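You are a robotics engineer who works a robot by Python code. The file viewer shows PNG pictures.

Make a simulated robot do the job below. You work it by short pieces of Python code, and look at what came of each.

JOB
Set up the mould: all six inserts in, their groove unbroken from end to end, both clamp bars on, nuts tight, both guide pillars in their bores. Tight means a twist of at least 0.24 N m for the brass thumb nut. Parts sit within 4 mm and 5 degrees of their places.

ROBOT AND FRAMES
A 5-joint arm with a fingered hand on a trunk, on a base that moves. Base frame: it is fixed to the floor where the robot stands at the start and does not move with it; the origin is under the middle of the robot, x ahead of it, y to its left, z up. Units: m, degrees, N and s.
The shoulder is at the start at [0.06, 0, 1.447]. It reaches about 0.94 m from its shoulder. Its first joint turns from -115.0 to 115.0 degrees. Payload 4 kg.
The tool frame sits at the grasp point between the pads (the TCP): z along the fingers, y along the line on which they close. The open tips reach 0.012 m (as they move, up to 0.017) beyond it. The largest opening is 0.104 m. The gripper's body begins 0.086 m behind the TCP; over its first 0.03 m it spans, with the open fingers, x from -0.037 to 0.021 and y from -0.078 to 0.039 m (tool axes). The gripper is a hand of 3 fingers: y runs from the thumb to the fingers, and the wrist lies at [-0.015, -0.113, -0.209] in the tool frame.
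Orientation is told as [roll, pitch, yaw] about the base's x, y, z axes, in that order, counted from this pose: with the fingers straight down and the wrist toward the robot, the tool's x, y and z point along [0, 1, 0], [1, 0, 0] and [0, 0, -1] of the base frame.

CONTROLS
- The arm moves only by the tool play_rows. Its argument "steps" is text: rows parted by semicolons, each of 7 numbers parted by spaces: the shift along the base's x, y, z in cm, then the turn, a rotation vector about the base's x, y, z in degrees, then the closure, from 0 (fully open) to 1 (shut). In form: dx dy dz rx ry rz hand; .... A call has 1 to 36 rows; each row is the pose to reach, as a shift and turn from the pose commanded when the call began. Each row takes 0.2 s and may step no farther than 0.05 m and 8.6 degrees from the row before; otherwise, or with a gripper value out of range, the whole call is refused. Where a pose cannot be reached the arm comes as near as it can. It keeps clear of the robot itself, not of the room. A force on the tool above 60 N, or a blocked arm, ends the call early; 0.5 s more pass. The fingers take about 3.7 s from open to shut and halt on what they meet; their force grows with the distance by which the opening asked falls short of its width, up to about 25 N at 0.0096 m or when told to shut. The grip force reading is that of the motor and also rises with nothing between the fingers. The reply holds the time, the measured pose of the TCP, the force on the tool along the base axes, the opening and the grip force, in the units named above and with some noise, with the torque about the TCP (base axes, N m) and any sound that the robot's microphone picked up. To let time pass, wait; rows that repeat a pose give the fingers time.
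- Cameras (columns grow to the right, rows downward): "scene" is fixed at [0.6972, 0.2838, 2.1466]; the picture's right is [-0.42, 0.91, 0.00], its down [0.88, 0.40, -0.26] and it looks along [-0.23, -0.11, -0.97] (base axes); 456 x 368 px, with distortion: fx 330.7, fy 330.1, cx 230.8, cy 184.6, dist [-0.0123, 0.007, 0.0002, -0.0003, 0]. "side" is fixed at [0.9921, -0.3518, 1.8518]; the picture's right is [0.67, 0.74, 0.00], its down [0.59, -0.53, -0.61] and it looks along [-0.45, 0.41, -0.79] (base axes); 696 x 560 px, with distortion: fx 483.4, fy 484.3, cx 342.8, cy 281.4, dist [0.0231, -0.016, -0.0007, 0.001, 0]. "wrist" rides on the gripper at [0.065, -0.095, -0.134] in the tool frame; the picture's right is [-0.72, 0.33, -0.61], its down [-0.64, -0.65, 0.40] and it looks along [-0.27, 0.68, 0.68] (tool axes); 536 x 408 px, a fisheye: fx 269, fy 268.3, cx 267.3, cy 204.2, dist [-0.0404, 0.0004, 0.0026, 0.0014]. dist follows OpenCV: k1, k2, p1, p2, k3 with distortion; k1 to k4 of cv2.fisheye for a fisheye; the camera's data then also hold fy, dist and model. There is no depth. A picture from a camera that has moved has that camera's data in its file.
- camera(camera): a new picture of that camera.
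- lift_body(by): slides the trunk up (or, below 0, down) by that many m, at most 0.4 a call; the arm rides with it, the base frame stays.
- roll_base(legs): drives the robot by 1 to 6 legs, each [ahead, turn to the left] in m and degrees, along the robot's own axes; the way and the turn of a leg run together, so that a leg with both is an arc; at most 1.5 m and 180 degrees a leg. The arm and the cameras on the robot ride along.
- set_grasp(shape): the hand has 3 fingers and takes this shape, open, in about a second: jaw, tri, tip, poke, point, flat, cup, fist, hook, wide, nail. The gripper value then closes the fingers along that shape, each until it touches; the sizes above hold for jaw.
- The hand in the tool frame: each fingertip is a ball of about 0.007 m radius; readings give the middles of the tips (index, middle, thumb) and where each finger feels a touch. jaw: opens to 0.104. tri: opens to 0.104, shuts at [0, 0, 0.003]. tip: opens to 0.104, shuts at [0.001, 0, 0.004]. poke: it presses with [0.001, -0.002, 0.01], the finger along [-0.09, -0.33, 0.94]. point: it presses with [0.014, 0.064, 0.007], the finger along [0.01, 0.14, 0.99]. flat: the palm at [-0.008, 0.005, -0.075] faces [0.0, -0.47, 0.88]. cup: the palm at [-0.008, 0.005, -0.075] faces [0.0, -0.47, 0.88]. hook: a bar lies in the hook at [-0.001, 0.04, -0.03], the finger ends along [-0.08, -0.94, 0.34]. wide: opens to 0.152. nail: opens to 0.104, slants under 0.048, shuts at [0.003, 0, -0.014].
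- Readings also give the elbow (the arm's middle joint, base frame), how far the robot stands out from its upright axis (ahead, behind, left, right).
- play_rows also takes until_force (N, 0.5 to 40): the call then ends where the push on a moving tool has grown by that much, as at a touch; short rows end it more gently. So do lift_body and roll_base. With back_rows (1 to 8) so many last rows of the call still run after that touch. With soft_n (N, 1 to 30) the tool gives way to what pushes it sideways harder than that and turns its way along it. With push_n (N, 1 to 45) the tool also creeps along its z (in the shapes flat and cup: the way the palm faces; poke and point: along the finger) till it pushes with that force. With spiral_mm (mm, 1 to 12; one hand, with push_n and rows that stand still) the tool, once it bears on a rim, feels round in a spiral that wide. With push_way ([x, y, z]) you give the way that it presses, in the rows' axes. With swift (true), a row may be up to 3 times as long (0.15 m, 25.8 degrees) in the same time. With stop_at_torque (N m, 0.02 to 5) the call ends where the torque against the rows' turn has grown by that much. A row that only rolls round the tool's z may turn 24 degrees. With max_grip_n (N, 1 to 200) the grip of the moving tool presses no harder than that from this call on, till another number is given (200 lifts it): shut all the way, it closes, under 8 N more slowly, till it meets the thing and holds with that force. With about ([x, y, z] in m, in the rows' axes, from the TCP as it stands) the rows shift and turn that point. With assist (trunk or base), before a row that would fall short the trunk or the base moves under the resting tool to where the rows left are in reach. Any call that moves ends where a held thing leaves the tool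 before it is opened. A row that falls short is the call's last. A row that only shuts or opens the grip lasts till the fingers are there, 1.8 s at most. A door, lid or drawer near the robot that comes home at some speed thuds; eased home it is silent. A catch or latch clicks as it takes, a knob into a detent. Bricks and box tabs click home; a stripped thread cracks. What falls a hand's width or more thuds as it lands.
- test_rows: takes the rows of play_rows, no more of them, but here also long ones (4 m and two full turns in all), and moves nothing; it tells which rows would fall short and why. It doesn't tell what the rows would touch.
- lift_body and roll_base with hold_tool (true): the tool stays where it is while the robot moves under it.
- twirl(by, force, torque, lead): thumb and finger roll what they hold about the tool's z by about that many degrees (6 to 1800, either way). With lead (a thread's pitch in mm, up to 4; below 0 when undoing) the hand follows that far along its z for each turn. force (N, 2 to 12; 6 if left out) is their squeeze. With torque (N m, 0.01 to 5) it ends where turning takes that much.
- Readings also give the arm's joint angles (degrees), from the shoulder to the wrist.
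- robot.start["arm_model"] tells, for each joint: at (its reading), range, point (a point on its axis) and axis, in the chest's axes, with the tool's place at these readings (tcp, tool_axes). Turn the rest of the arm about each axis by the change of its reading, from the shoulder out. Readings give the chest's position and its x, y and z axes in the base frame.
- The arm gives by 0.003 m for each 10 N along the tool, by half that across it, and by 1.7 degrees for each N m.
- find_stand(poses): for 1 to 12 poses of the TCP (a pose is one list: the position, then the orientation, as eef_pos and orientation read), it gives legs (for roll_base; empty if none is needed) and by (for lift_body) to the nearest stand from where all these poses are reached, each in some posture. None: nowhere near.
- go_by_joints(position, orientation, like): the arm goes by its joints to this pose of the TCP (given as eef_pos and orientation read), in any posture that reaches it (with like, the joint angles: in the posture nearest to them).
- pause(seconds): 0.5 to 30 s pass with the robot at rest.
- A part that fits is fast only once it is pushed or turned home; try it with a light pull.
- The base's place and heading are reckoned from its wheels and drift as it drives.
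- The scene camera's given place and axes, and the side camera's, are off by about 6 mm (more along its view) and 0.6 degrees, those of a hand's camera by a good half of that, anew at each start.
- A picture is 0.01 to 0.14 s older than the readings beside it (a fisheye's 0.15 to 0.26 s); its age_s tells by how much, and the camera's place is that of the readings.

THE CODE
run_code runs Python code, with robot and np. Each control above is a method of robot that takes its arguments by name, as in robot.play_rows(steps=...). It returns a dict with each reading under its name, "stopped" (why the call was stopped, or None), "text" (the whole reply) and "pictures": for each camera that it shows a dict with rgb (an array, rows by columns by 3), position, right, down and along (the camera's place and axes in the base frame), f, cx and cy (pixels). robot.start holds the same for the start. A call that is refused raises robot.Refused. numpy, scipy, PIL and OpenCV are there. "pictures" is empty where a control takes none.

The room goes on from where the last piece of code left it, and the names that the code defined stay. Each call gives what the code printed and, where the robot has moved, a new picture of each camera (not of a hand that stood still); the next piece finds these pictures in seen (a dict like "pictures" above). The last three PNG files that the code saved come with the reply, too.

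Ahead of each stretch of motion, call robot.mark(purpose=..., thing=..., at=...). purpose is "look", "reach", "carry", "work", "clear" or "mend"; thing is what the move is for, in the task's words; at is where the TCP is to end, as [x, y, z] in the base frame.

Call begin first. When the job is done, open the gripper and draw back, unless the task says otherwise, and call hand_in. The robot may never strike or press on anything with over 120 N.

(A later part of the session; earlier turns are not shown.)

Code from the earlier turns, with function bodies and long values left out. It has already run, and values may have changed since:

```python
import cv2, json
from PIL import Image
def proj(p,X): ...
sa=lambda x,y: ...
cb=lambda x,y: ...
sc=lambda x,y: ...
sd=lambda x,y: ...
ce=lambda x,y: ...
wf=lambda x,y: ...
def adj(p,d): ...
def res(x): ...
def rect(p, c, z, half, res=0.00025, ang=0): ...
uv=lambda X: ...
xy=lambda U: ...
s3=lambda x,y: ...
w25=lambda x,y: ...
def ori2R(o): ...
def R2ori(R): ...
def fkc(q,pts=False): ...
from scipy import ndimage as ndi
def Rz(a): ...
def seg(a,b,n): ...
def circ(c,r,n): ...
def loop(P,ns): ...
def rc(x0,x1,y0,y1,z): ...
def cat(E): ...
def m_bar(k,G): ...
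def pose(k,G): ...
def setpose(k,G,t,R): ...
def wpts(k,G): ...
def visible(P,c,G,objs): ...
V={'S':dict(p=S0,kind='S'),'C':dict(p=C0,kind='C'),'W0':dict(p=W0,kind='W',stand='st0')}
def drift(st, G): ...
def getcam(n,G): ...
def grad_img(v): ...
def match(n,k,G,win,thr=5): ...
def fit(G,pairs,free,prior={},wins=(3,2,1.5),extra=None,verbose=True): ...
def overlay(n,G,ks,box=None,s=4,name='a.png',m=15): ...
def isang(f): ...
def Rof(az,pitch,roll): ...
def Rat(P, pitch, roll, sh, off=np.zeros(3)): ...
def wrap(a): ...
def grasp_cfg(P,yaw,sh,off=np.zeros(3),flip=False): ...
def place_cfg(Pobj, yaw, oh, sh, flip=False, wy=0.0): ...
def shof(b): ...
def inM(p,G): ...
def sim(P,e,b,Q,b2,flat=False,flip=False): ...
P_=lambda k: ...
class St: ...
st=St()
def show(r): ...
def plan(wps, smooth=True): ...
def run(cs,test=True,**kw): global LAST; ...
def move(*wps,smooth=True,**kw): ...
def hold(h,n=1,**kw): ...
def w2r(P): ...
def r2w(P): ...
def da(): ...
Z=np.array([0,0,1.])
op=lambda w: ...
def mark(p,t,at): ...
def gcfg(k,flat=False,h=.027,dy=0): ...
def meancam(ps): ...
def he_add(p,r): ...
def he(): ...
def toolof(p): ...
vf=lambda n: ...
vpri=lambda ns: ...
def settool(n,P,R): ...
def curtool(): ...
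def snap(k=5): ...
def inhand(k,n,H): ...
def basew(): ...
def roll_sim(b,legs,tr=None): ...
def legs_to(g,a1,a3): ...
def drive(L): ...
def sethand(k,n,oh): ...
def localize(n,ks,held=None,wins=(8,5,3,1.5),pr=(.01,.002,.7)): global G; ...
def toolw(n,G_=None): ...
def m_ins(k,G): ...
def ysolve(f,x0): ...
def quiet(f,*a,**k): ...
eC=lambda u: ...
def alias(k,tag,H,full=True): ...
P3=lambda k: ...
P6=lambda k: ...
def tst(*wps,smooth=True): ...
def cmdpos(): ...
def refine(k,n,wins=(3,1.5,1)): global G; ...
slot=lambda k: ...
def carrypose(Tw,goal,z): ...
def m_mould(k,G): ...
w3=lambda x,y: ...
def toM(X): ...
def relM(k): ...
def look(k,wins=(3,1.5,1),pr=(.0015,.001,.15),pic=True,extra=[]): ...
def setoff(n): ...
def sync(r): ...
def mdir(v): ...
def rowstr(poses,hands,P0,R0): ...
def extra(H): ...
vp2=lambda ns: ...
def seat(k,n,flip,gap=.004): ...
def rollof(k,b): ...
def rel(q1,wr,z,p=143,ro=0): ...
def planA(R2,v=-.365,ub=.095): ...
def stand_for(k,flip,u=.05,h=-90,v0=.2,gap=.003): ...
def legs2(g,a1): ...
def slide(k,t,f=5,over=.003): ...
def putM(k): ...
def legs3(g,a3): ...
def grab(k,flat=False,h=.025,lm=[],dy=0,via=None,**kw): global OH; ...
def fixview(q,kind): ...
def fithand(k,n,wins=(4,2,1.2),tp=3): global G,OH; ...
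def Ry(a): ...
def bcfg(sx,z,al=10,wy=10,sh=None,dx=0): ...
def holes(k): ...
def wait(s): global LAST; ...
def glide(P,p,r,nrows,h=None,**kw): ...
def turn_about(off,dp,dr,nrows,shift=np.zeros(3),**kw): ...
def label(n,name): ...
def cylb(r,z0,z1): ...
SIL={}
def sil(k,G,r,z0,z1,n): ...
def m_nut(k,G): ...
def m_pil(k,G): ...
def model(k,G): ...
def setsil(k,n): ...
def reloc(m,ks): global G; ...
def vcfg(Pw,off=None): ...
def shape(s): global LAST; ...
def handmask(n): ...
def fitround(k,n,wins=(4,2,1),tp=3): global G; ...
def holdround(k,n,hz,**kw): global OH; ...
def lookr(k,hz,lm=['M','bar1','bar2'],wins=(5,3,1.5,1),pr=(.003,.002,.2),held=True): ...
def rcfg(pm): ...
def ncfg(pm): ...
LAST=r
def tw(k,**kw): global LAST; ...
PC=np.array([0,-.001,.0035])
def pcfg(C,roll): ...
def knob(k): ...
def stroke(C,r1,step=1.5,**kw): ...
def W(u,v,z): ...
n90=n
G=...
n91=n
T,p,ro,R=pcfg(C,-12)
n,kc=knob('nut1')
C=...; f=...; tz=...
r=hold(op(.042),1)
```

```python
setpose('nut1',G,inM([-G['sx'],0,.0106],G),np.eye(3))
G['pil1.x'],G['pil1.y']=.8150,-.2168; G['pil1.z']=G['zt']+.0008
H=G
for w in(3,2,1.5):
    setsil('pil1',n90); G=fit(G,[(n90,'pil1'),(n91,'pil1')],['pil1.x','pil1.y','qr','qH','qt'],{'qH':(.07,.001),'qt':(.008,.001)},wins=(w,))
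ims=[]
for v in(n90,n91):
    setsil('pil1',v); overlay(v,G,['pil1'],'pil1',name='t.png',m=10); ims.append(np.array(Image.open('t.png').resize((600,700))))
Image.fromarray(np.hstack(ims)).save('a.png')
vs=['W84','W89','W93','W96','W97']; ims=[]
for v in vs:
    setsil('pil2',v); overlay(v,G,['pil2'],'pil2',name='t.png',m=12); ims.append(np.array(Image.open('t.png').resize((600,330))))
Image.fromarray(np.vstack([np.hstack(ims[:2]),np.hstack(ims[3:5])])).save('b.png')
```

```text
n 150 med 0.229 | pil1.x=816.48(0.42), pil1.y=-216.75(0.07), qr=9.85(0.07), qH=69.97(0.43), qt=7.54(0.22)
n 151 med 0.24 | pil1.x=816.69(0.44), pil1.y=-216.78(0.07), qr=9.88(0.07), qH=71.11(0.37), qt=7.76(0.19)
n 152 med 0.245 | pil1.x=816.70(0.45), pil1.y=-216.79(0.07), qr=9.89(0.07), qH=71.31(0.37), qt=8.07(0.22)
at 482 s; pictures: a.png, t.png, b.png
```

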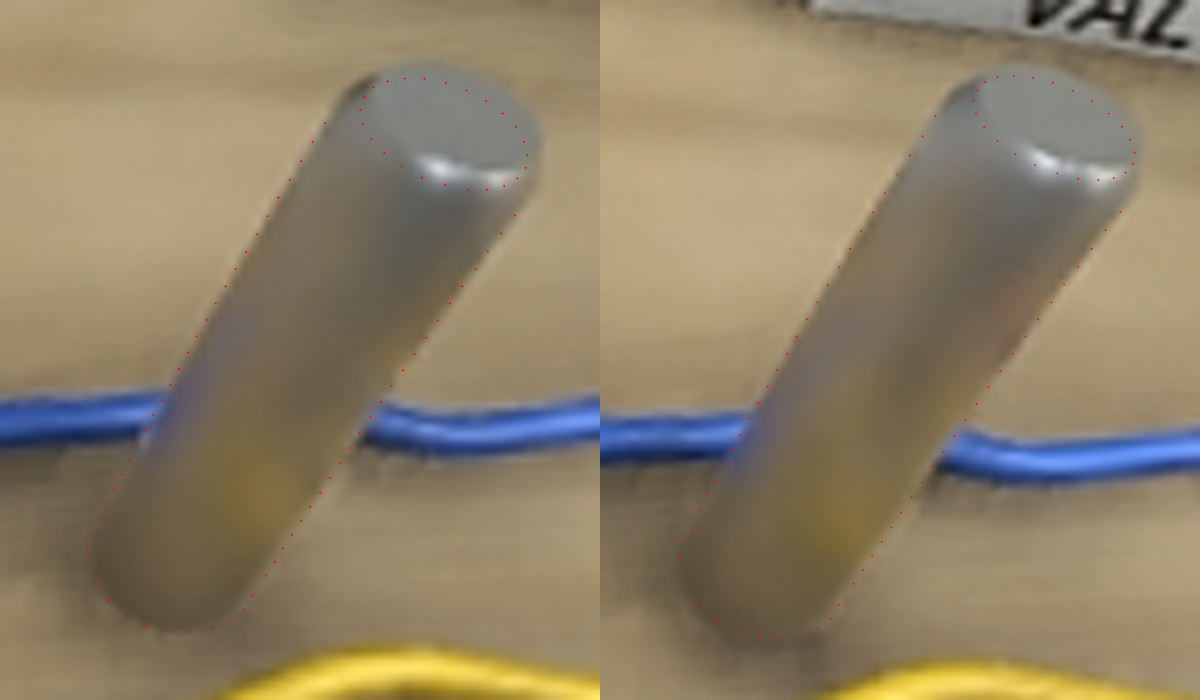

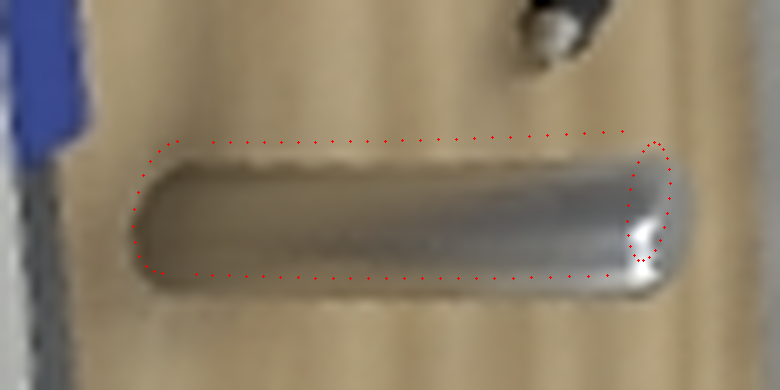

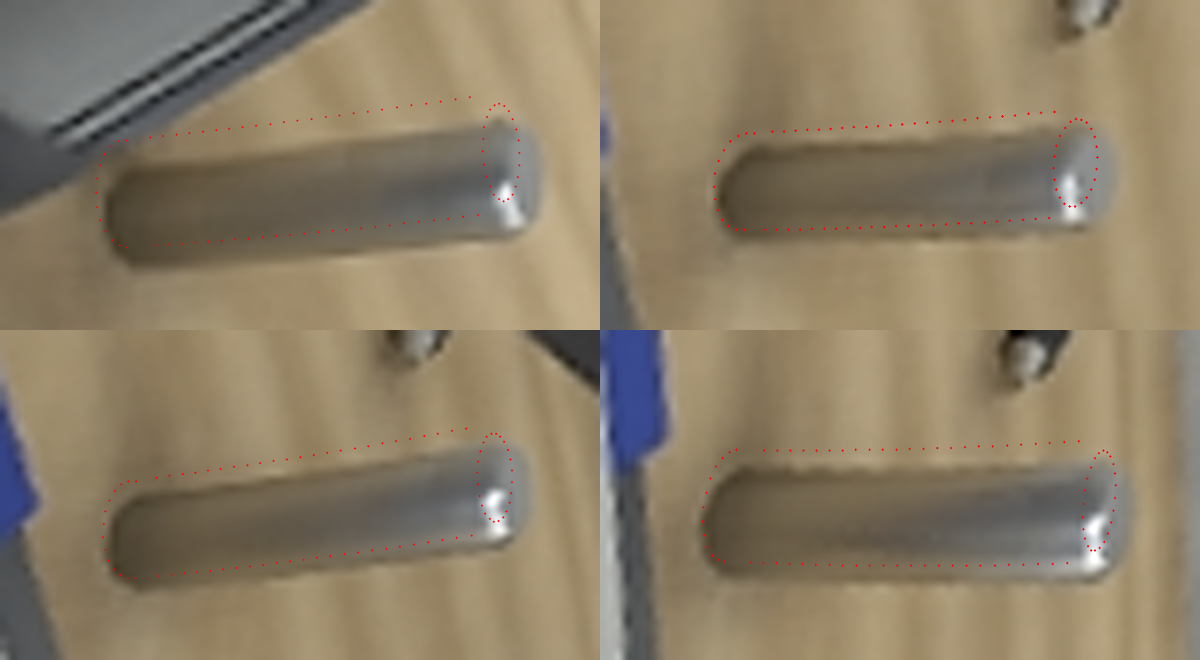

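```python
def arc(z,r,a0,a1,m):
    a=np.linspace(a0,a1,m); return np.c_[r*np.cos(a),r*np.sin(a),np.full(m,z)],np.c_[-np.sin(a),np.cos(a),np.zeros(m)]
def m_pil(k,G):
    r,H=G['qr'],G['qH']; c=SIL.get(k,np.array([1.,0,1])); a=np.arctan2(c[1],c[0])
    return cat([arc(H,G['qt'],a+np.pi-.9,a+np.pi+.9,12),arc(G['qc'],r,a-1.2,a+1.2,14)]+sil(k,G,r,.005,H-.005,24))+(cylb(r,0,H-.002),)
G.update(qH=.0735,qt=.008,qc=.0025,qr=.0095); G['pil2.x']+=.001; G['pil2.y']-=.003
for w in(4,2,1.5):
    setsil('pil2','W93'); setsil('pil1',n90)
    G=fit(G,[(v,'pil2') for v in vs]+[(n90,'pil1'),(n91,'pil1')],['pil1.x','pil1.y','pil2.x','pil2.y','qr','qH'],wins=(w,))
ims=[]
for v,k in[(n90,'pil1'),(n91,'pil1'),('W84','pil2'),('W97','pil2')]:
    setsil(k,v); overlay(v,G,[k],k,name='t.png',m=10); ims.append(np.array(Image.open('t.png').resize((600,600 if k=='pil1' else 300))))
Image.fromarray(np.vstack([np.hstack(ims[:2]),np.hstack(ims[2:])])).save('t.png')
print({k:round(float(v)*1e3,2) for k,v in G.items() if '.' not in k and not k.startswith(('W','st','cam','S'))})
```

```text
n 484 med 0.274 | pil1.x=815.24(0.35), pil1.y=-216.67(0.07), pil2.x=496.45(0.26), pil2.y=417.70(0.09), qr=9.76(0.05), qH=73.63(0.30)
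n 481 med 0.262 | pil1.x=815.02(0.35), pil1.y=-216.66(0.07), pil2.x=496.56(0.27), pil2.y=417.73(0.09), qr=9.76(0.05), qH=73.95(0.29)
n 481 med 0.249 | pil1.x=814.89(0.38), pil1.y=-216.65(0.07), pil2.x=496.55(0.27), pil2.y=417.73(0.09), qr=9.75(0.05), qH=75.00(0.27)
{'zt': 882.38, 'ia': 28.01, 'ih': 11.01, 'iH': 37.17, 'g': 6.58, 'lev': 6.13, 'wA': 43.84, 'wB': 50.01, 'wC': 47.24, 'wD': 36.05, 'wE': 32.21, 'wF': 40.11, 'mW': 74.64, 'mL': 194.62, 'pw': 36.84, 'pl': 125.58, 'e0': 125.47, 'e1': 153.72, 'ea': 28.1, 'eh': 26.31, 'bx': 52.04, 'by': 173.73, 'br': 10.07, 'bR': 15.0, 'kx': 15.87, 'kw': 3.68, 'kz': -5.97, 'barw': 18.04, 'barl': 119.84, 'bart': 9.4, 'barx1': -0.11, 'barx2': -0.07, 'bary': 89.91, 'barr': 4.3, 'if': 36.04, 'sx': 47.95, 'sh': 26.42, 'sr': 3.0, 'pw2': 37.32, 'pd': 12.3, 'nR': 15.64, 'nr': 9.08, 'nH': 32.31, 'nh': 19.32, 'nb': 3.99, 'qr': 9.75, 'qH': 75.0, 'qt': 8.0, 'qc': 2.5}
at 482 s; pictures: t.png
```

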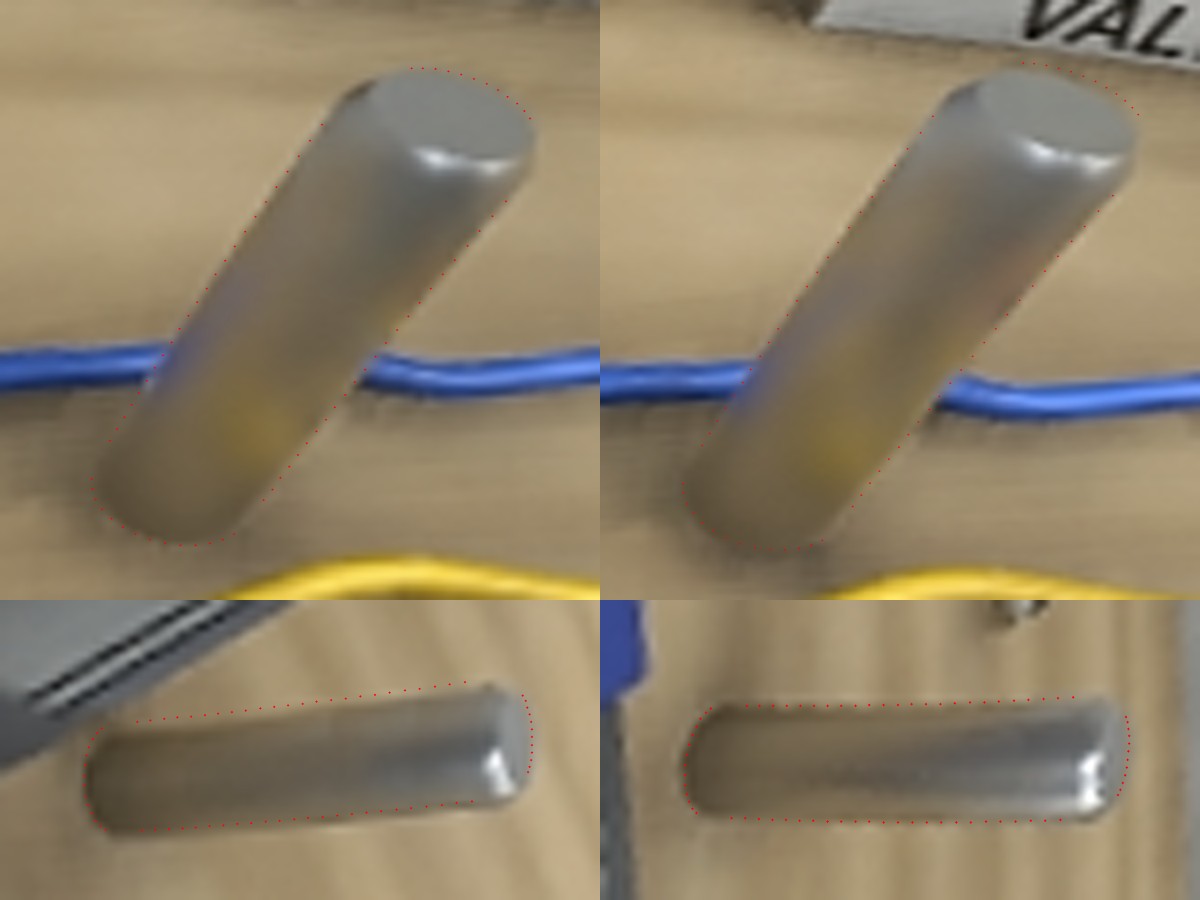

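```python
G['qH']=.074
H=fit(G,[(n90,'pil1'),(n91,'pil1')],['pil1.x','pil1.y','qr','qH'],wins=(2,1.5))
H=fit(G,[(v,'pil2') for v in vs[1:]],['pil2.x','pil2.y','qr','qH'],wins=(2,1.5))
G=fit(G,[(v,'pil2') for v in vs[1:]]+[(n90,'pil1'),(n91,'pil1')],['pil1.x','pil1.y','pil2.x','pil2.y'],wins=(2,1.5))
def topview(v,c,half=.02,px=400,z=0):
    g=np.linspace(-half,half,px); X,Y=np.meshgrid(g,g); t,R=pose('M',G); P=np.c_[X.ravel()+c[0],Y.ravel()+c[1],np.full(px*px,z)]@R.T+t
    u=proj(getcam(v,G),P).astype(np.float32).reshape(px,px,2); im=cv2.remap(V[v]['p']['rgb'],u[...,0],u[...,1],cv2.INTER_CUBIC); return im
ims=[]
for v,c in(('W75',(.052,-.1737)),('W82',(.052,-.1737)),('W93',(-.052,.1737)),('W96',(-.052,.1737))):
    im=topview(v,c); g_=im[...,0].astype(float); m=g_<(np.percentile(g_,5)+np.percentile(g_,85))/2; lab,_=ndi.label(m); A=(lab==lab[200,200]).sum(); print(v,2*np.sqrt(A/np.pi)*.1); ims.append(im)
Image.fromarray(np.hstack(ims)).save('t.png')
```

```text
n 145 med 0.148 | pil1.x=815.17(0.36), pil1.y=-216.68(0.07), qr=9.79(0.07), qH=73.78(0.30)
n 296 med 0.242 | pil2.x=497.18(0.35), pil2.y=417.92(0.11), qr=9.83(0.09), qH=75.43(0.33)
n 441 med 0.252 | pil1.x=815.00(0.27), pil1.y=-216.66(0.06), pil2.x=497.25(0.33), pil2.y=417.93(0.11)
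W75 20.018794836487846
W82 21.075331911523044
W93 20.205865297353075
W96 19.86331971555944
at 482 s; pictures: t.png
```

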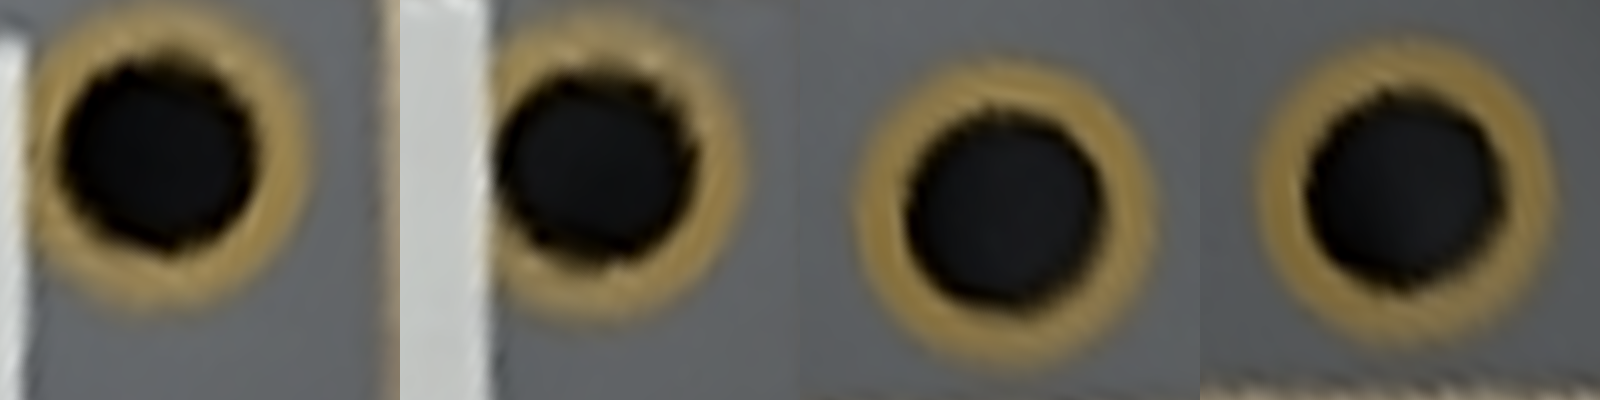

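```python
HZ=.062; GP=np.array([0,-.0012,.0014])
st.off=np.zeros(3); T=vcfg(P_('pil2')+HZ*Z,GP); mark('reach','guide pillar',T)
d=(T-st.P)*[1,1,0]; d/=np.linalg.norm(d)
r=move((st.P+.028*Z,None,None,None,.09),(st.P+.055*Z+.04*d,143,6,None,.18),(T+.055*Z-.025*d,143,0,op(.036),.2),(T+.038*Z,143,0,None,.08),(T+.027*Z,143,0,None,.03))
n=snap(); localize(n,['M','bar1','bar2'],wins=(5,3,1.5),pr=(.003,.002,.2))
def fitpil(k,n,wins=(4,2,1.5)):
    global G
    for w in wins:
        setsil(k,n); G=fit(G,[(n,k)],[k+'.x',k+'.y'],{k+'.x':.003,k+'.y':.003},wins=(w,),verbose=w==wins[-1])
    oh=inhand(k,n,G); kc=oh[0]+oh[1]@[0,0,HZ]; print('grip point in tool',kc*1e3); overlay(n,G,[k],k,m=30); return kc
kc=fitpil('pil2',n)
```

```text
t 484.9 pos [0.4695, 0.455, 0.9724] ori [0.0, -0.2, 58.7] F [-0.4, 0.0, -0.1] T [-0.01, 0.01, -0.02] w 0.0356 g 0.0 stop: None
   > joints allow a turn about the tool's z of: [0.0, 0.0]
   err mm [-1.2  0.6 -0.6] deg [ 0.17 -0.1   0.03]
n 250 med 0.373 | st13x=28.12(0.61), st13y=-18.75(0.63), st13z=0.85(0.59), st13a=-5.26(0.11), W98_x=-0.04(0.49), W98_y=0.01(0.49), W98_z=0.05(0.49), W98_rx=0.01(0.11), W98_ry=-0.06(0.11), W98_rz=-0.03(0.10)
n 62 med 0.187 | pil2.x=498.55(0.23), pil2.y=418.00(0.15)
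grip point in tool [-2.7393  0.1872 29.3528]
at 485 s; pictures: scene, wrist, side, a.png
```

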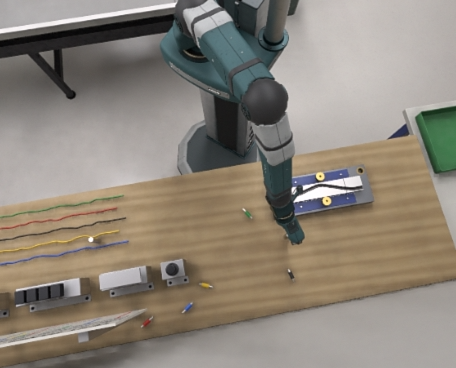

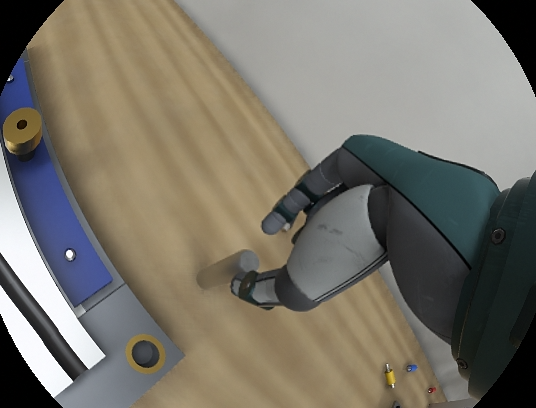

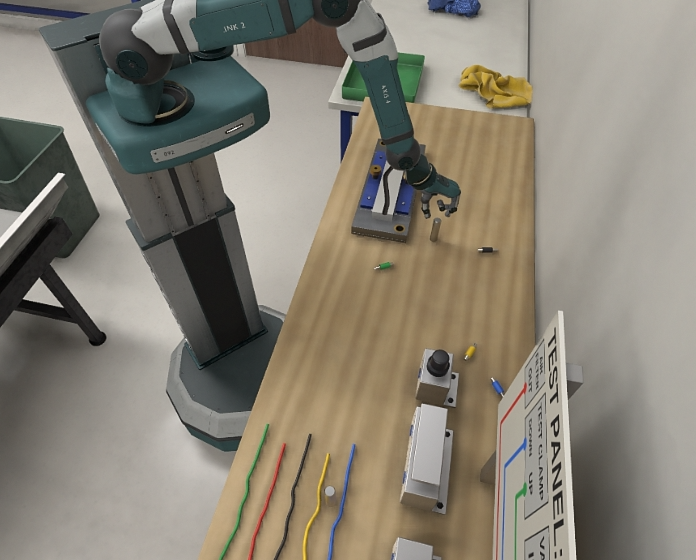

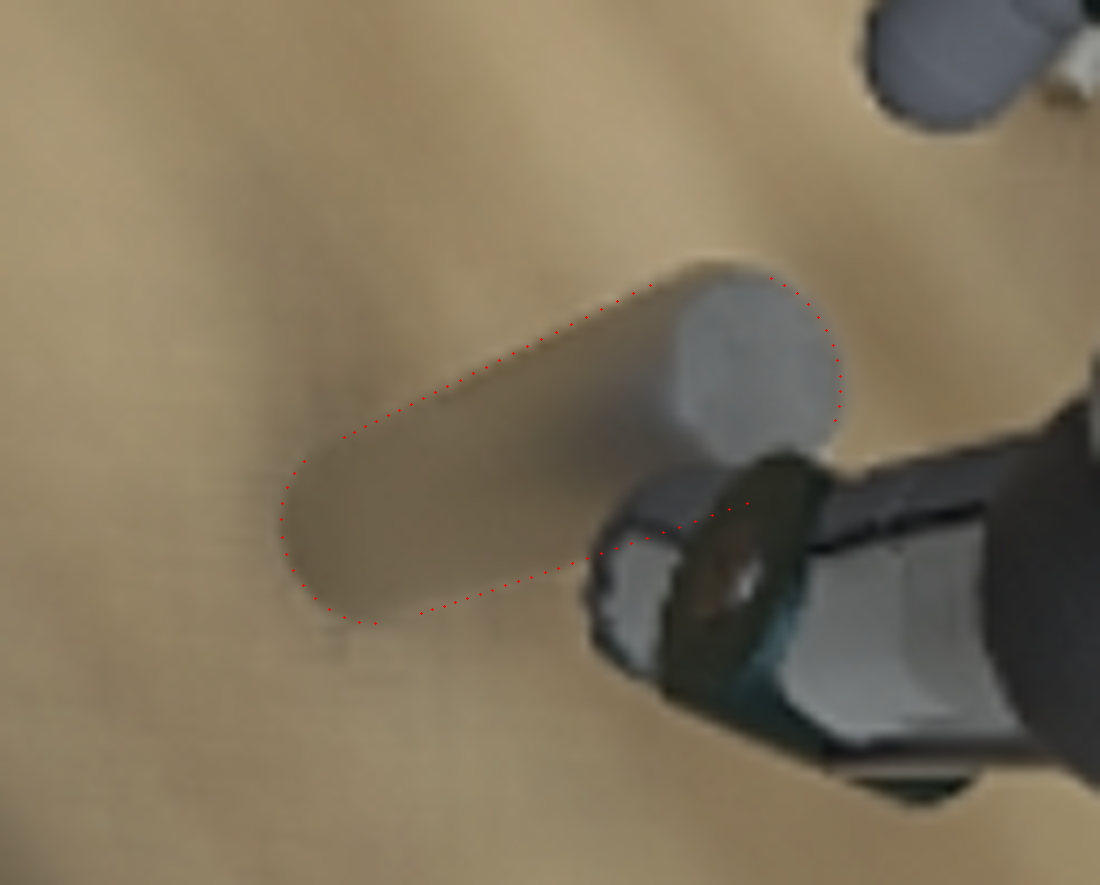

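```python
st.off=np.zeros(3); T=vcfg(P_('pil2')+HZ*Z,GP); print(st.R.T@(T-st.P)*1e3); mark('reach','guide pillar',T)
r=move((T+.019*Z,143,0,None,.04),(T,143,0,None,.04))
n=snap(); localize(n,['M','bar1','bar2'],wins=(5,3,1.5),pr=(.003,.002,.2)); kc=fitpil('pil2',n)
if abs(kc[0])<.0009 and abs(kc[1]+.001)<.002:
    r=hold(1,3,max_grip_n=12); print(r['fingertips'])
    n=snap(); OH=inhand('pil2',n,G); holdround('pil2',n,HZ); overlay(n,G,['pil2'],'pil2',m=30)
```

```text
[-2.2167  1.4819 28.0776]
t 486.4 pos [0.4746, 0.4525, 0.9461] ori [-0.1, 0.0, 58.6] F [-0.8, -0.2, 0.4] T [-0.02, 0.02, -0.02] w 0.0356 g 0.0 stop: None
   > joints allow a turn about the tool's z of: [0.0, 0.0]
   err mm [ 1.3 -2.   1.2] deg [-0.05 -0.09  0.14]
n 204 med 0.391 | st13x=27.75(0.59), st13y=-19.11(0.60), st13z=0.16(0.55), st13a=-5.46(0.11), W99_x=-0.01(0.49), W99_y=-0.01(0.49), W99_z=0.01(0.49), W99_rx=-0.00(0.11), W99_ry=-0.08(0.11), W99_rz=-0.07(0.10)
n 60 med 0.223 | pil2.x=498.96(0.16), pil2.y=417.51(0.12)
grip point in tool [0.8968 0.2225 1.4531]
t 488.5 pos [0.4747, 0.4524, 0.9461] ori [-0.1, -0.1, 58.6] F [-1.4, -0.1, 0.4] T [0.01, -0.02, 0.0] w 0.014 g 12.0 stop: None
   > mean force: [0.27, -0.05, 0.03]
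   > touch: [[0.0015, 0.0091, 0.0041], -, [0.0009, -0.0103, 0.0027]]
   > joints allow a turn about the tool's z of: [0.0, 0.0]
   err mm [ 1.4 -2.1  1.2] deg [ 0.03 -0.14  0.14]
[[0.0017, 0.0136, 0.0045], [-0.0084, -0.0025, -0.0565], [0.0004, -0.014, 0.003]]
n 50 med 0.143 | pil2.x=495.99(1.66), pil2.y=416.32(0.78), pil2.z=886.66(3.75), pil2.rx=0.31(0.88), pil2.ry=-0.66(1.65)
grip point in hand [ 2.73 -3.18 -2.99] axis [ 0.29 -0.6 ]
at 489 s; pictures: scene, wrist, side, a.png
```

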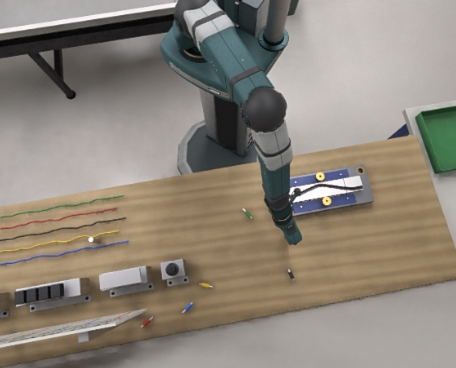

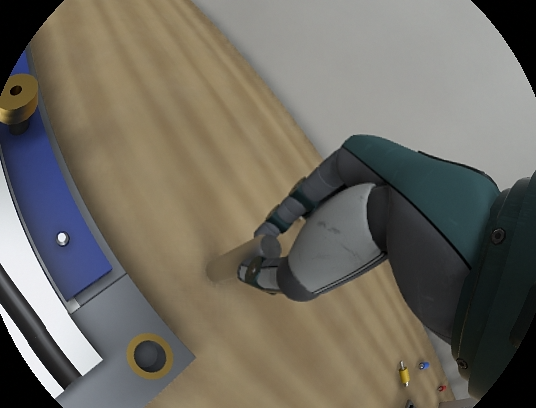

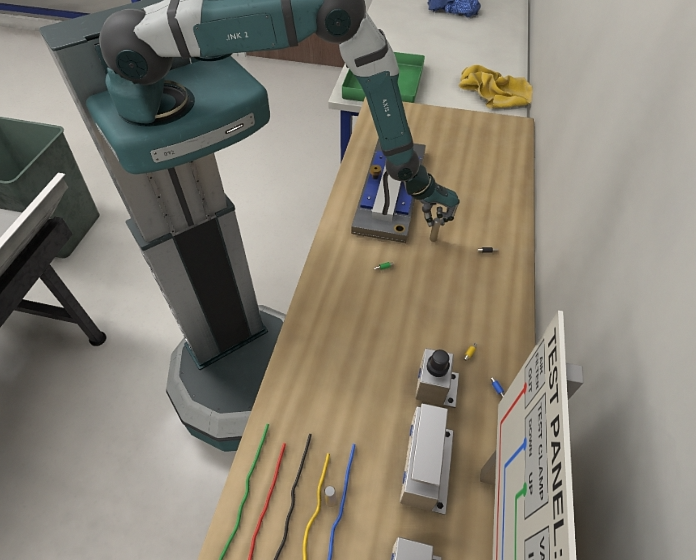

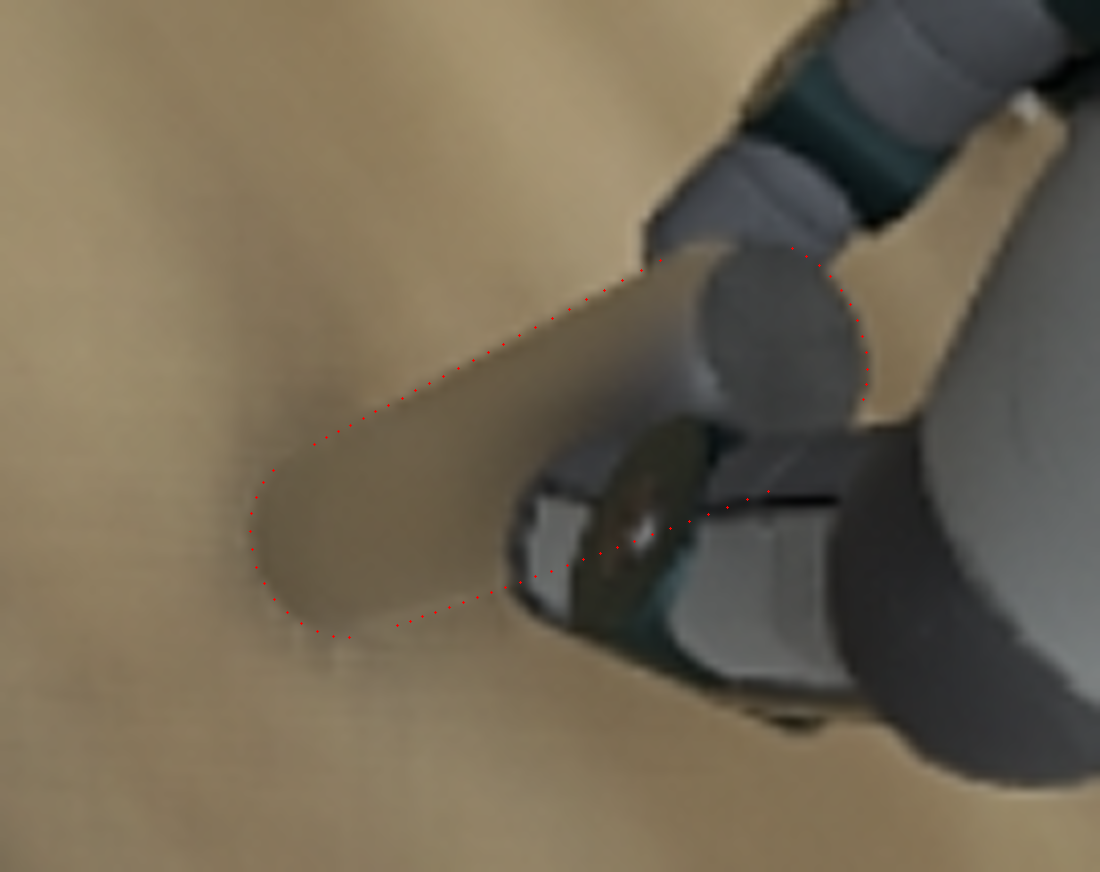

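```python
def holdpil(k,n,zg,wins=(3,2,1.5)):
    global G,OH
    f=LAST['fingertips']; ym=(f[0][1]+f[2][1])/2
    def ex(H):
        oh=inhand(k,n,H); g=oh[0]+oh[1]@[0,0,HZ]; return [(g[2]-zg)/.0005,(g[1]-ym)/.001]
    sethand(k,n,OH)
    for w in wins:
        setsil(k,n); G=fit(G,[(n,k)],[k+s for s in('.x','.y','.z','.rx','.ry')],{k+'.rx':(0,2),k+'.ry':(0,2)},wins=(w,),extra=ex,verbose=w==wins[-1])
    OH=inhand(k,n,G); print('grip point',((OH[0]+OH[1]@[0,0,HZ])*1e3).round(2),'bottom',(OH[0]*1e3).round(2),'axis',np.degrees(OH[1][:2,2]).round(2))
def lookp(k,zg,lm=['M','bar1','bar2']):
    n=snap(); localize(n,lm,k,wins=(5,3,1.5,1),pr=(.003,.002,.2)); holdpil(k,n,zg)
    t,R=pose(k,G); a=pose('M',G)[1].T@R[:,2]; print(k,'bottom in mould',(toM(t)*1e3).round(2),'lean',np.degrees(a[:2]).round(2)); overlay(n,G,[k]+lm,k,name='a.png',m=40); return n,toM(t),a
holdpil('pil2',n,.00145)
BA=np.array([G['bx'],-G['by'],0]); st.off=np.zeros(3); T=ncfg(BA); mark('carry','guide pillar',T-.02*Z)
d=(T-st.P)*[1,1,0]; d/=np.linalg.norm(d)
r=move((st.P+.025*Z,143,0,None,.07),(st.P+.052*Z+.015*d,143,0,None,.09),(T+.022*Z-.01*d,143,0,None,.1),(T+.012*Z,143,0,None,.04),(T+.007*Z,143,0,None,.015))
n,pm,a=lookp('pil2',.00145)
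```

```text
n 51 med 0.152 | pil2.x=497.79(0.45), pil2.y=417.37(0.38), pil2.z=882.44(0.45), pil2.rx=-0.23(0.46), pil2.ry=1.21(0.47)
grip point [0.65 0.43 1.25] bottom [ 1.6  -0.61 63.24] axis [-0.88  0.96]
t 491.5 pos [0.4112, 0.3862, 0.9821] ori [0.2, -0.2, 60.7] F [0.3, -0.1, -1.7] T [0.0, -0.02, -0.01] w 0.014 g 12.0 stop: None
   > touch: [[0.0019, 0.0084, 0.004], -, [0.0017, -0.0098, 0.0023]]
   > joints allow a turn about the tool's z of: [0.0, 0.0]
   err mm [ 0.5 -1.   0.3] deg [0.27 0.08 0.18]
n 344 med 0.226 | st13x=27.74(0.62), st13y=-18.76(0.54), st13z=0.35(0.54), st13a=-5.48(0.11), W101_x=-0.00(0.49), W101_y=0.01(0.49), W101_z=0.02(0.49), W101_rx=0.04(0.06), W101_ry=0.00(0.08), W101_rz=-0.00(0.10)
n 54 med 0.128 | pil2.x=427.27(0.31), pil2.y=357.57(0.22), pil2.z=919.16(0.44), pil2.rx=0.08(0.32), pil2.ry=1.72(0.35)
grip point [ 1.24 -0.04  1.2 ] bottom [ 2.65 -1.23 63.17] axis [-1.3  1.1]
pil2 bottom in mould [  51.28 -172.97    7.48] lean [ 1.4  -1.01]
at 492 s; pictures: scene, wrist, side, a.png
```

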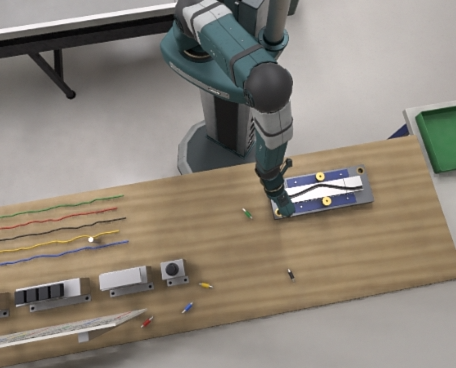

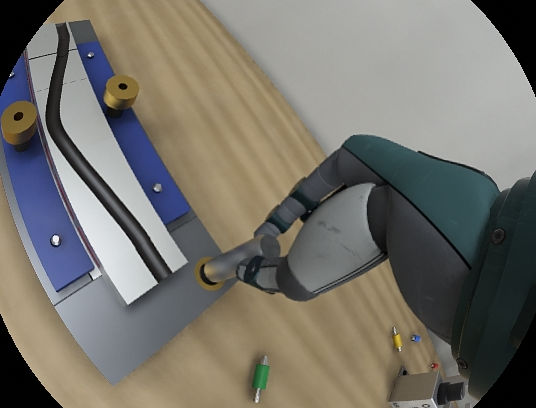

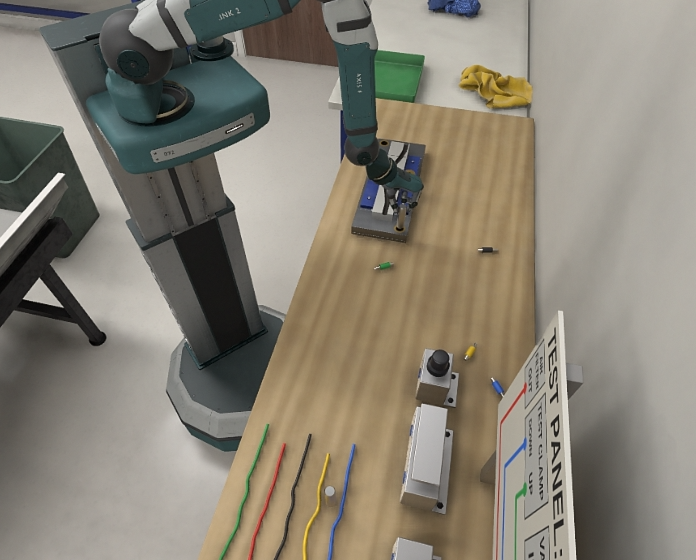

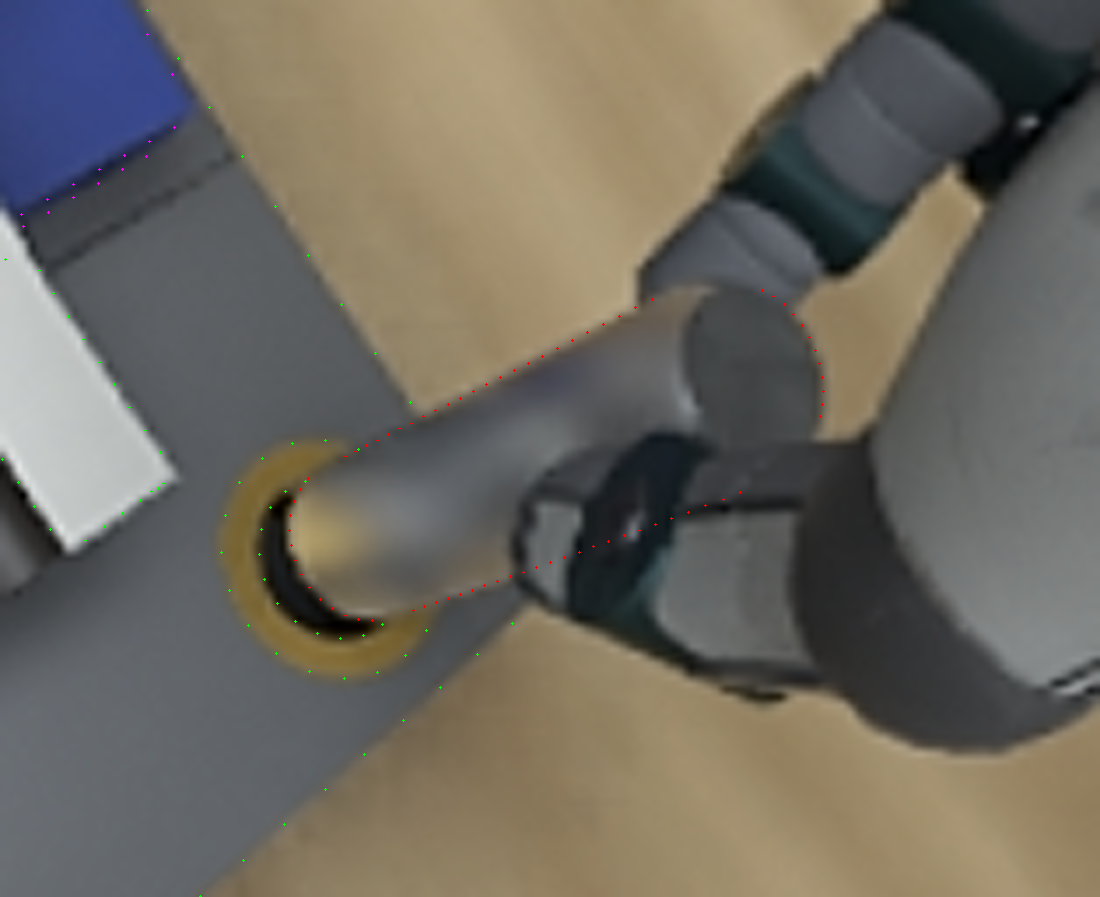

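```python
P0=st.P.copy()
r=move((st.P-.012*Z,143,0,None,.01),(st.P-.038*Z,143,0,None,.018),smooth=False,until_force=4); print((st.P-P0)*1e3,r['fingertips'])
n,pm,a=lookp('pil2',.00145)
```

```text
t 494.7 pos [0.4093, 0.3872, 0.9532] ori [0.2, -0.2, 60.7] F [-0.6, 0.0, -0.8] T [0.01, -0.01, -0.03] w 0.0138 g 12.3 stop: stopped in row 14: the force on the tool changed by as much as was asked; the commanded pose now lies on the row's line, as far along as the tool got
   > touch: [[0.0011, 0.0089, 0.0041], -, [0.0022, -0.01, 0.003]]
   > joints allow a turn about the tool's z of: [0.0, 0.0]
   > stopped in row 14: the force on the tool changed by as much as was asked; the commanded pose now lies on the row's line, as far along as the tool got
[ -0.8862  -0.6773 -28.8908] [[0.0001, 0.0146, 0.0037], [-0.0083, -0.0016, -0.0594], [0.0028, -0.015, 0.0033]]
n 318 med 0.242 | st13x=29.49(0.60), st13y=-18.23(0.52), st13z=-0.20(0.52), st13a=-5.47(0.11), W102_x=0.05(0.49), W102_y=0.01(0.49), W102_z=-0.01(0.49), W102_rx=-0.03(0.06), W102_ry=-0.02(0.08), W102_rz=-0.01(0.10)
n 24 med 0.126 | pil2.x=429.65(2.06), pil2.y=358.78(1.20), pil2.z=889.60(0.46), pil2.rx=-0.00(1.05), pil2.ry=0.28(1.79)
grip point [1.29 0.62 1.26] bottom [ 1.44  0.24 63.25] axis [-0.14  0.35]
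pil2 bottom in mould [  53.92 -173.36  -22.09] lean [ 0.23 -0.15]
at 495 s; pictures: scene, wrist, side, a.png
```

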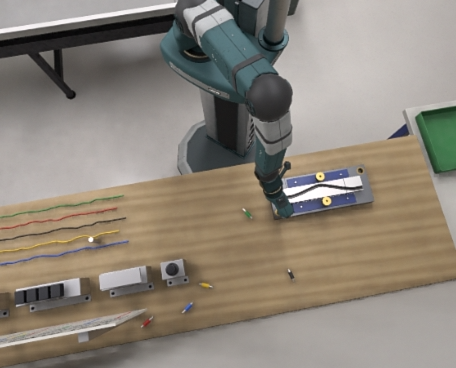

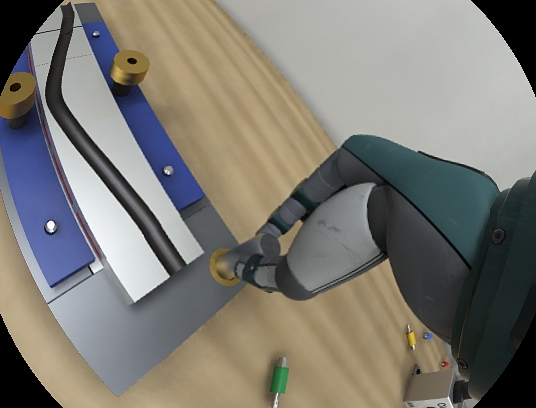

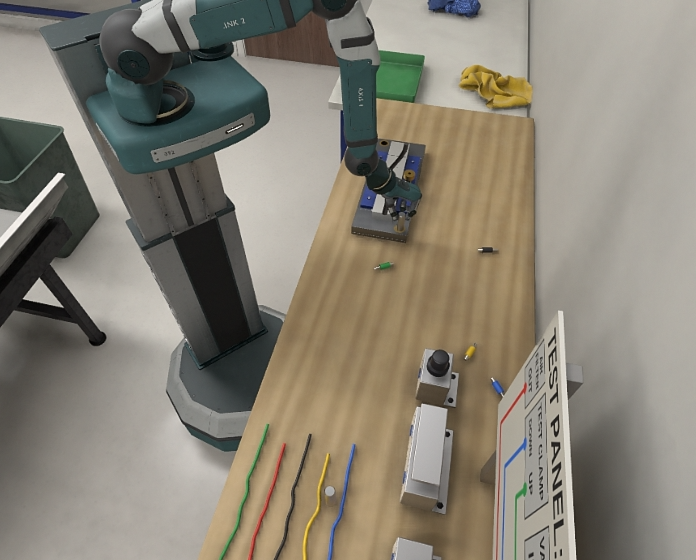

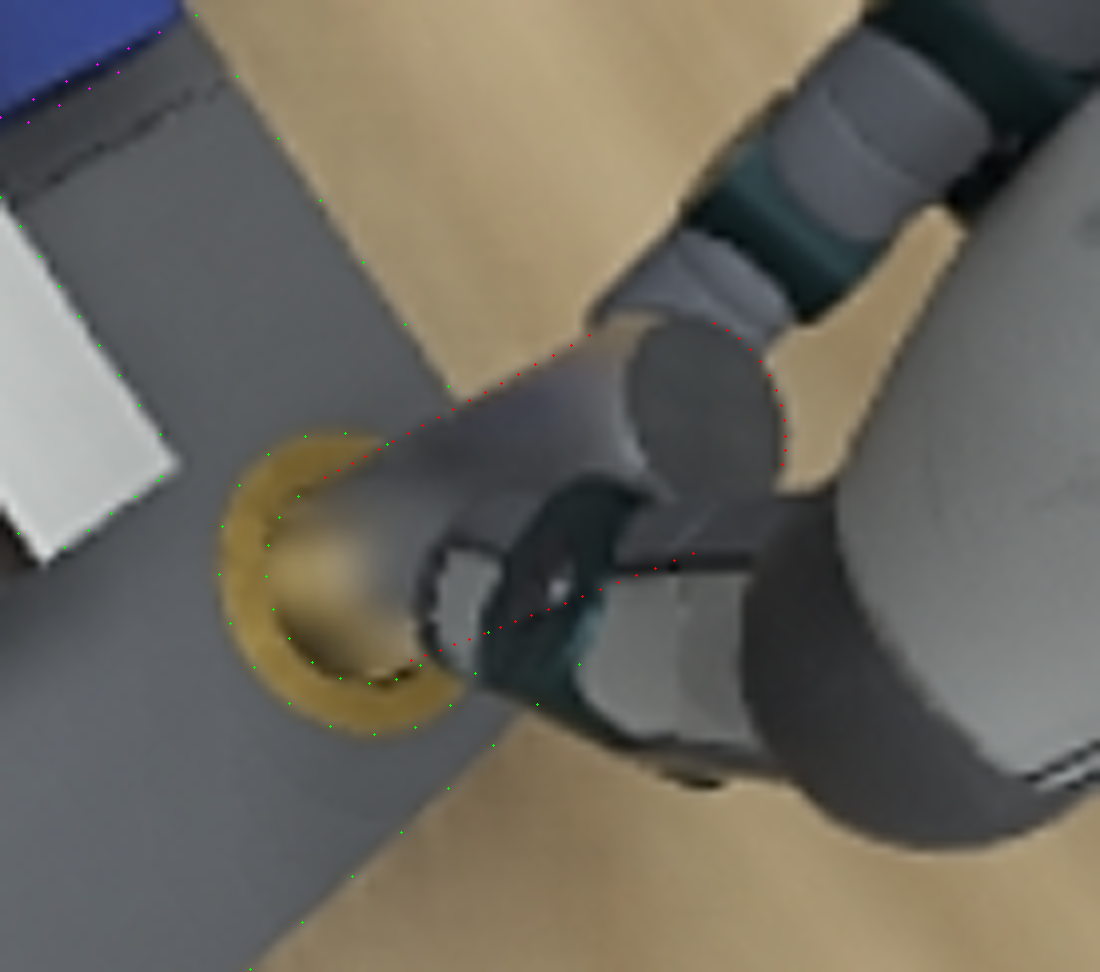

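```python
ims=[]
for v in('W98','W99'):
    Gs=dict(G); reloc(v,['M','bar2']); cam=getcam(v,G); c=proj(cam,inM(BA,G))[0]; x0,y0=int(c[0])-30,int(c[1])-30
    o=cv2.resize(np.clip(V[v]['p']['rgb'][y0:y0+60,x0:x0+60]*2.,0,255).astype(np.uint8),None,fx=10,fy=10,interpolation=cv2.INTER_CUBIC)
    for z,col in((0,(255,255,255)),(-.016,(0,255,255)),(-.022,(255,0,0)),(-.028,(0,255,0))):
        t,R=pose('M',G); P=circ((BA[0],BA[1],z),G['br'],60)[0]@R.T+t
        for x,y in proj(cam,P): cv2.circle(o,(int((x-x0+.5)*10),int((y-y0+.5)*10)),1,col,-1)
    ims.append(o); G=Gs
Image.fromarray(np.hstack(ims)).save('t.png')
```

```text
at 495 s; pictures: t.png
```

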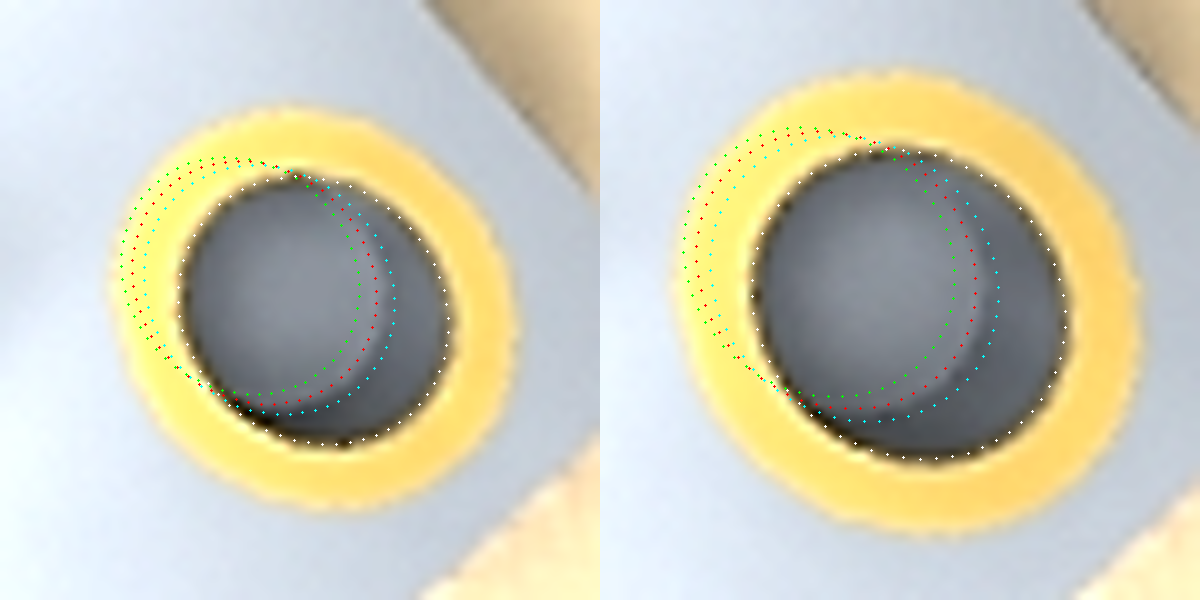

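```python
P0=st.P.copy(); mark('work','guide pillar',st.P)
r=move((st.P-.005*Z,143,0,None,.006),smooth=False,until_force=6); print((st.P-P0)*1e3,r['fingertips'])
assert r['stopped'] and (P0-st.P)[2]<.003
mark('clear','guide pillar',st.P+.05*Z); r=hold(op(.030),1); print(r['fingertips'])
n=snap(); nA=n; setpose('pil2',G,inM(BA+[0,0,-.02],G),np.eye(3)); localize(n,['M','bar1','bar2'],wins=(5,3,1.5),pr=(.003,.002,.2)); setsil('pil2',n); G=fit(G,[(n,'pil2')],['pil2.z'],wins=(3,1.5)); print(toM(P_('pil2'))*1e3); overlay(n,G,['pil2','M'],'pil2',m=40)
```

```text
t 496.1 pos [0.4092, 0.3858, 0.9544] ori [0.2, -0.2, 60.7] F [-0.3, 0.7, 0.4] T [-0.05, 0.0, -0.01] w 0.0143 g 11.5 stop: stopped in row 4: the force on the tool changed by as much as was asked; the commanded pose now lies on the row's line, as far along as the tool got
   > touch: [[0.0004, 0.0091, 0.0049], -, [0.0015, -0.0101, 0.0027]]
   > joints allow a turn about the tool's z of: [0.0, 0.0]
   > stopped in row 4: the force on the tool changed by as much as was asked; the commanded pose now lies on the row's line, as far along as the tool got
[ 0.5555 -0.0086  0.2005] [[0.0023, 0.0138, 0.0042], [-0.0083, -0.0016, -0.0594], [0.0012, -0.0145, 0.0034]]
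t 497.6 pos [0.4095, 0.3857, 0.9531] ori [0.2, -0.2, 60.7] F [0.2, 0.7, -0.2] T [0.01, 0.02, 0.0] w 0.0284 g 0.1 stop: None
   > mean force: [-0.17, -0.2, 0.3]
   > joints allow a turn about the tool's z of: [0.0, 0.0]
   err mm [-0.8 -0.8  0. ] deg [0.07 0.12 0.29]
[[0.0002, 0.0216, 0.0034], [-0.009, -0.0034, -0.0483], [-0.0006, -0.0227, 0.0029]]
n 318 med 0.24 | st13x=28.26(0.59), st13y=-17.97(0.52), st13z=-1.05(0.52), st13a=-5.44(0.11), W103_x=-0.03(0.49), W103_y=0.01(0.49), W103_z=-0.07(0.49), W103_rx=-0.01(0.06), W103_ry=0.01(0.08), W103_rz=0.02(0.10)
n 31 med 0.125 | pil2.z=890.35(0.21)
[  52.0406 -173.7254  -21.3311]
at 498 s; pictures: scene, wrist, side, a.png
```

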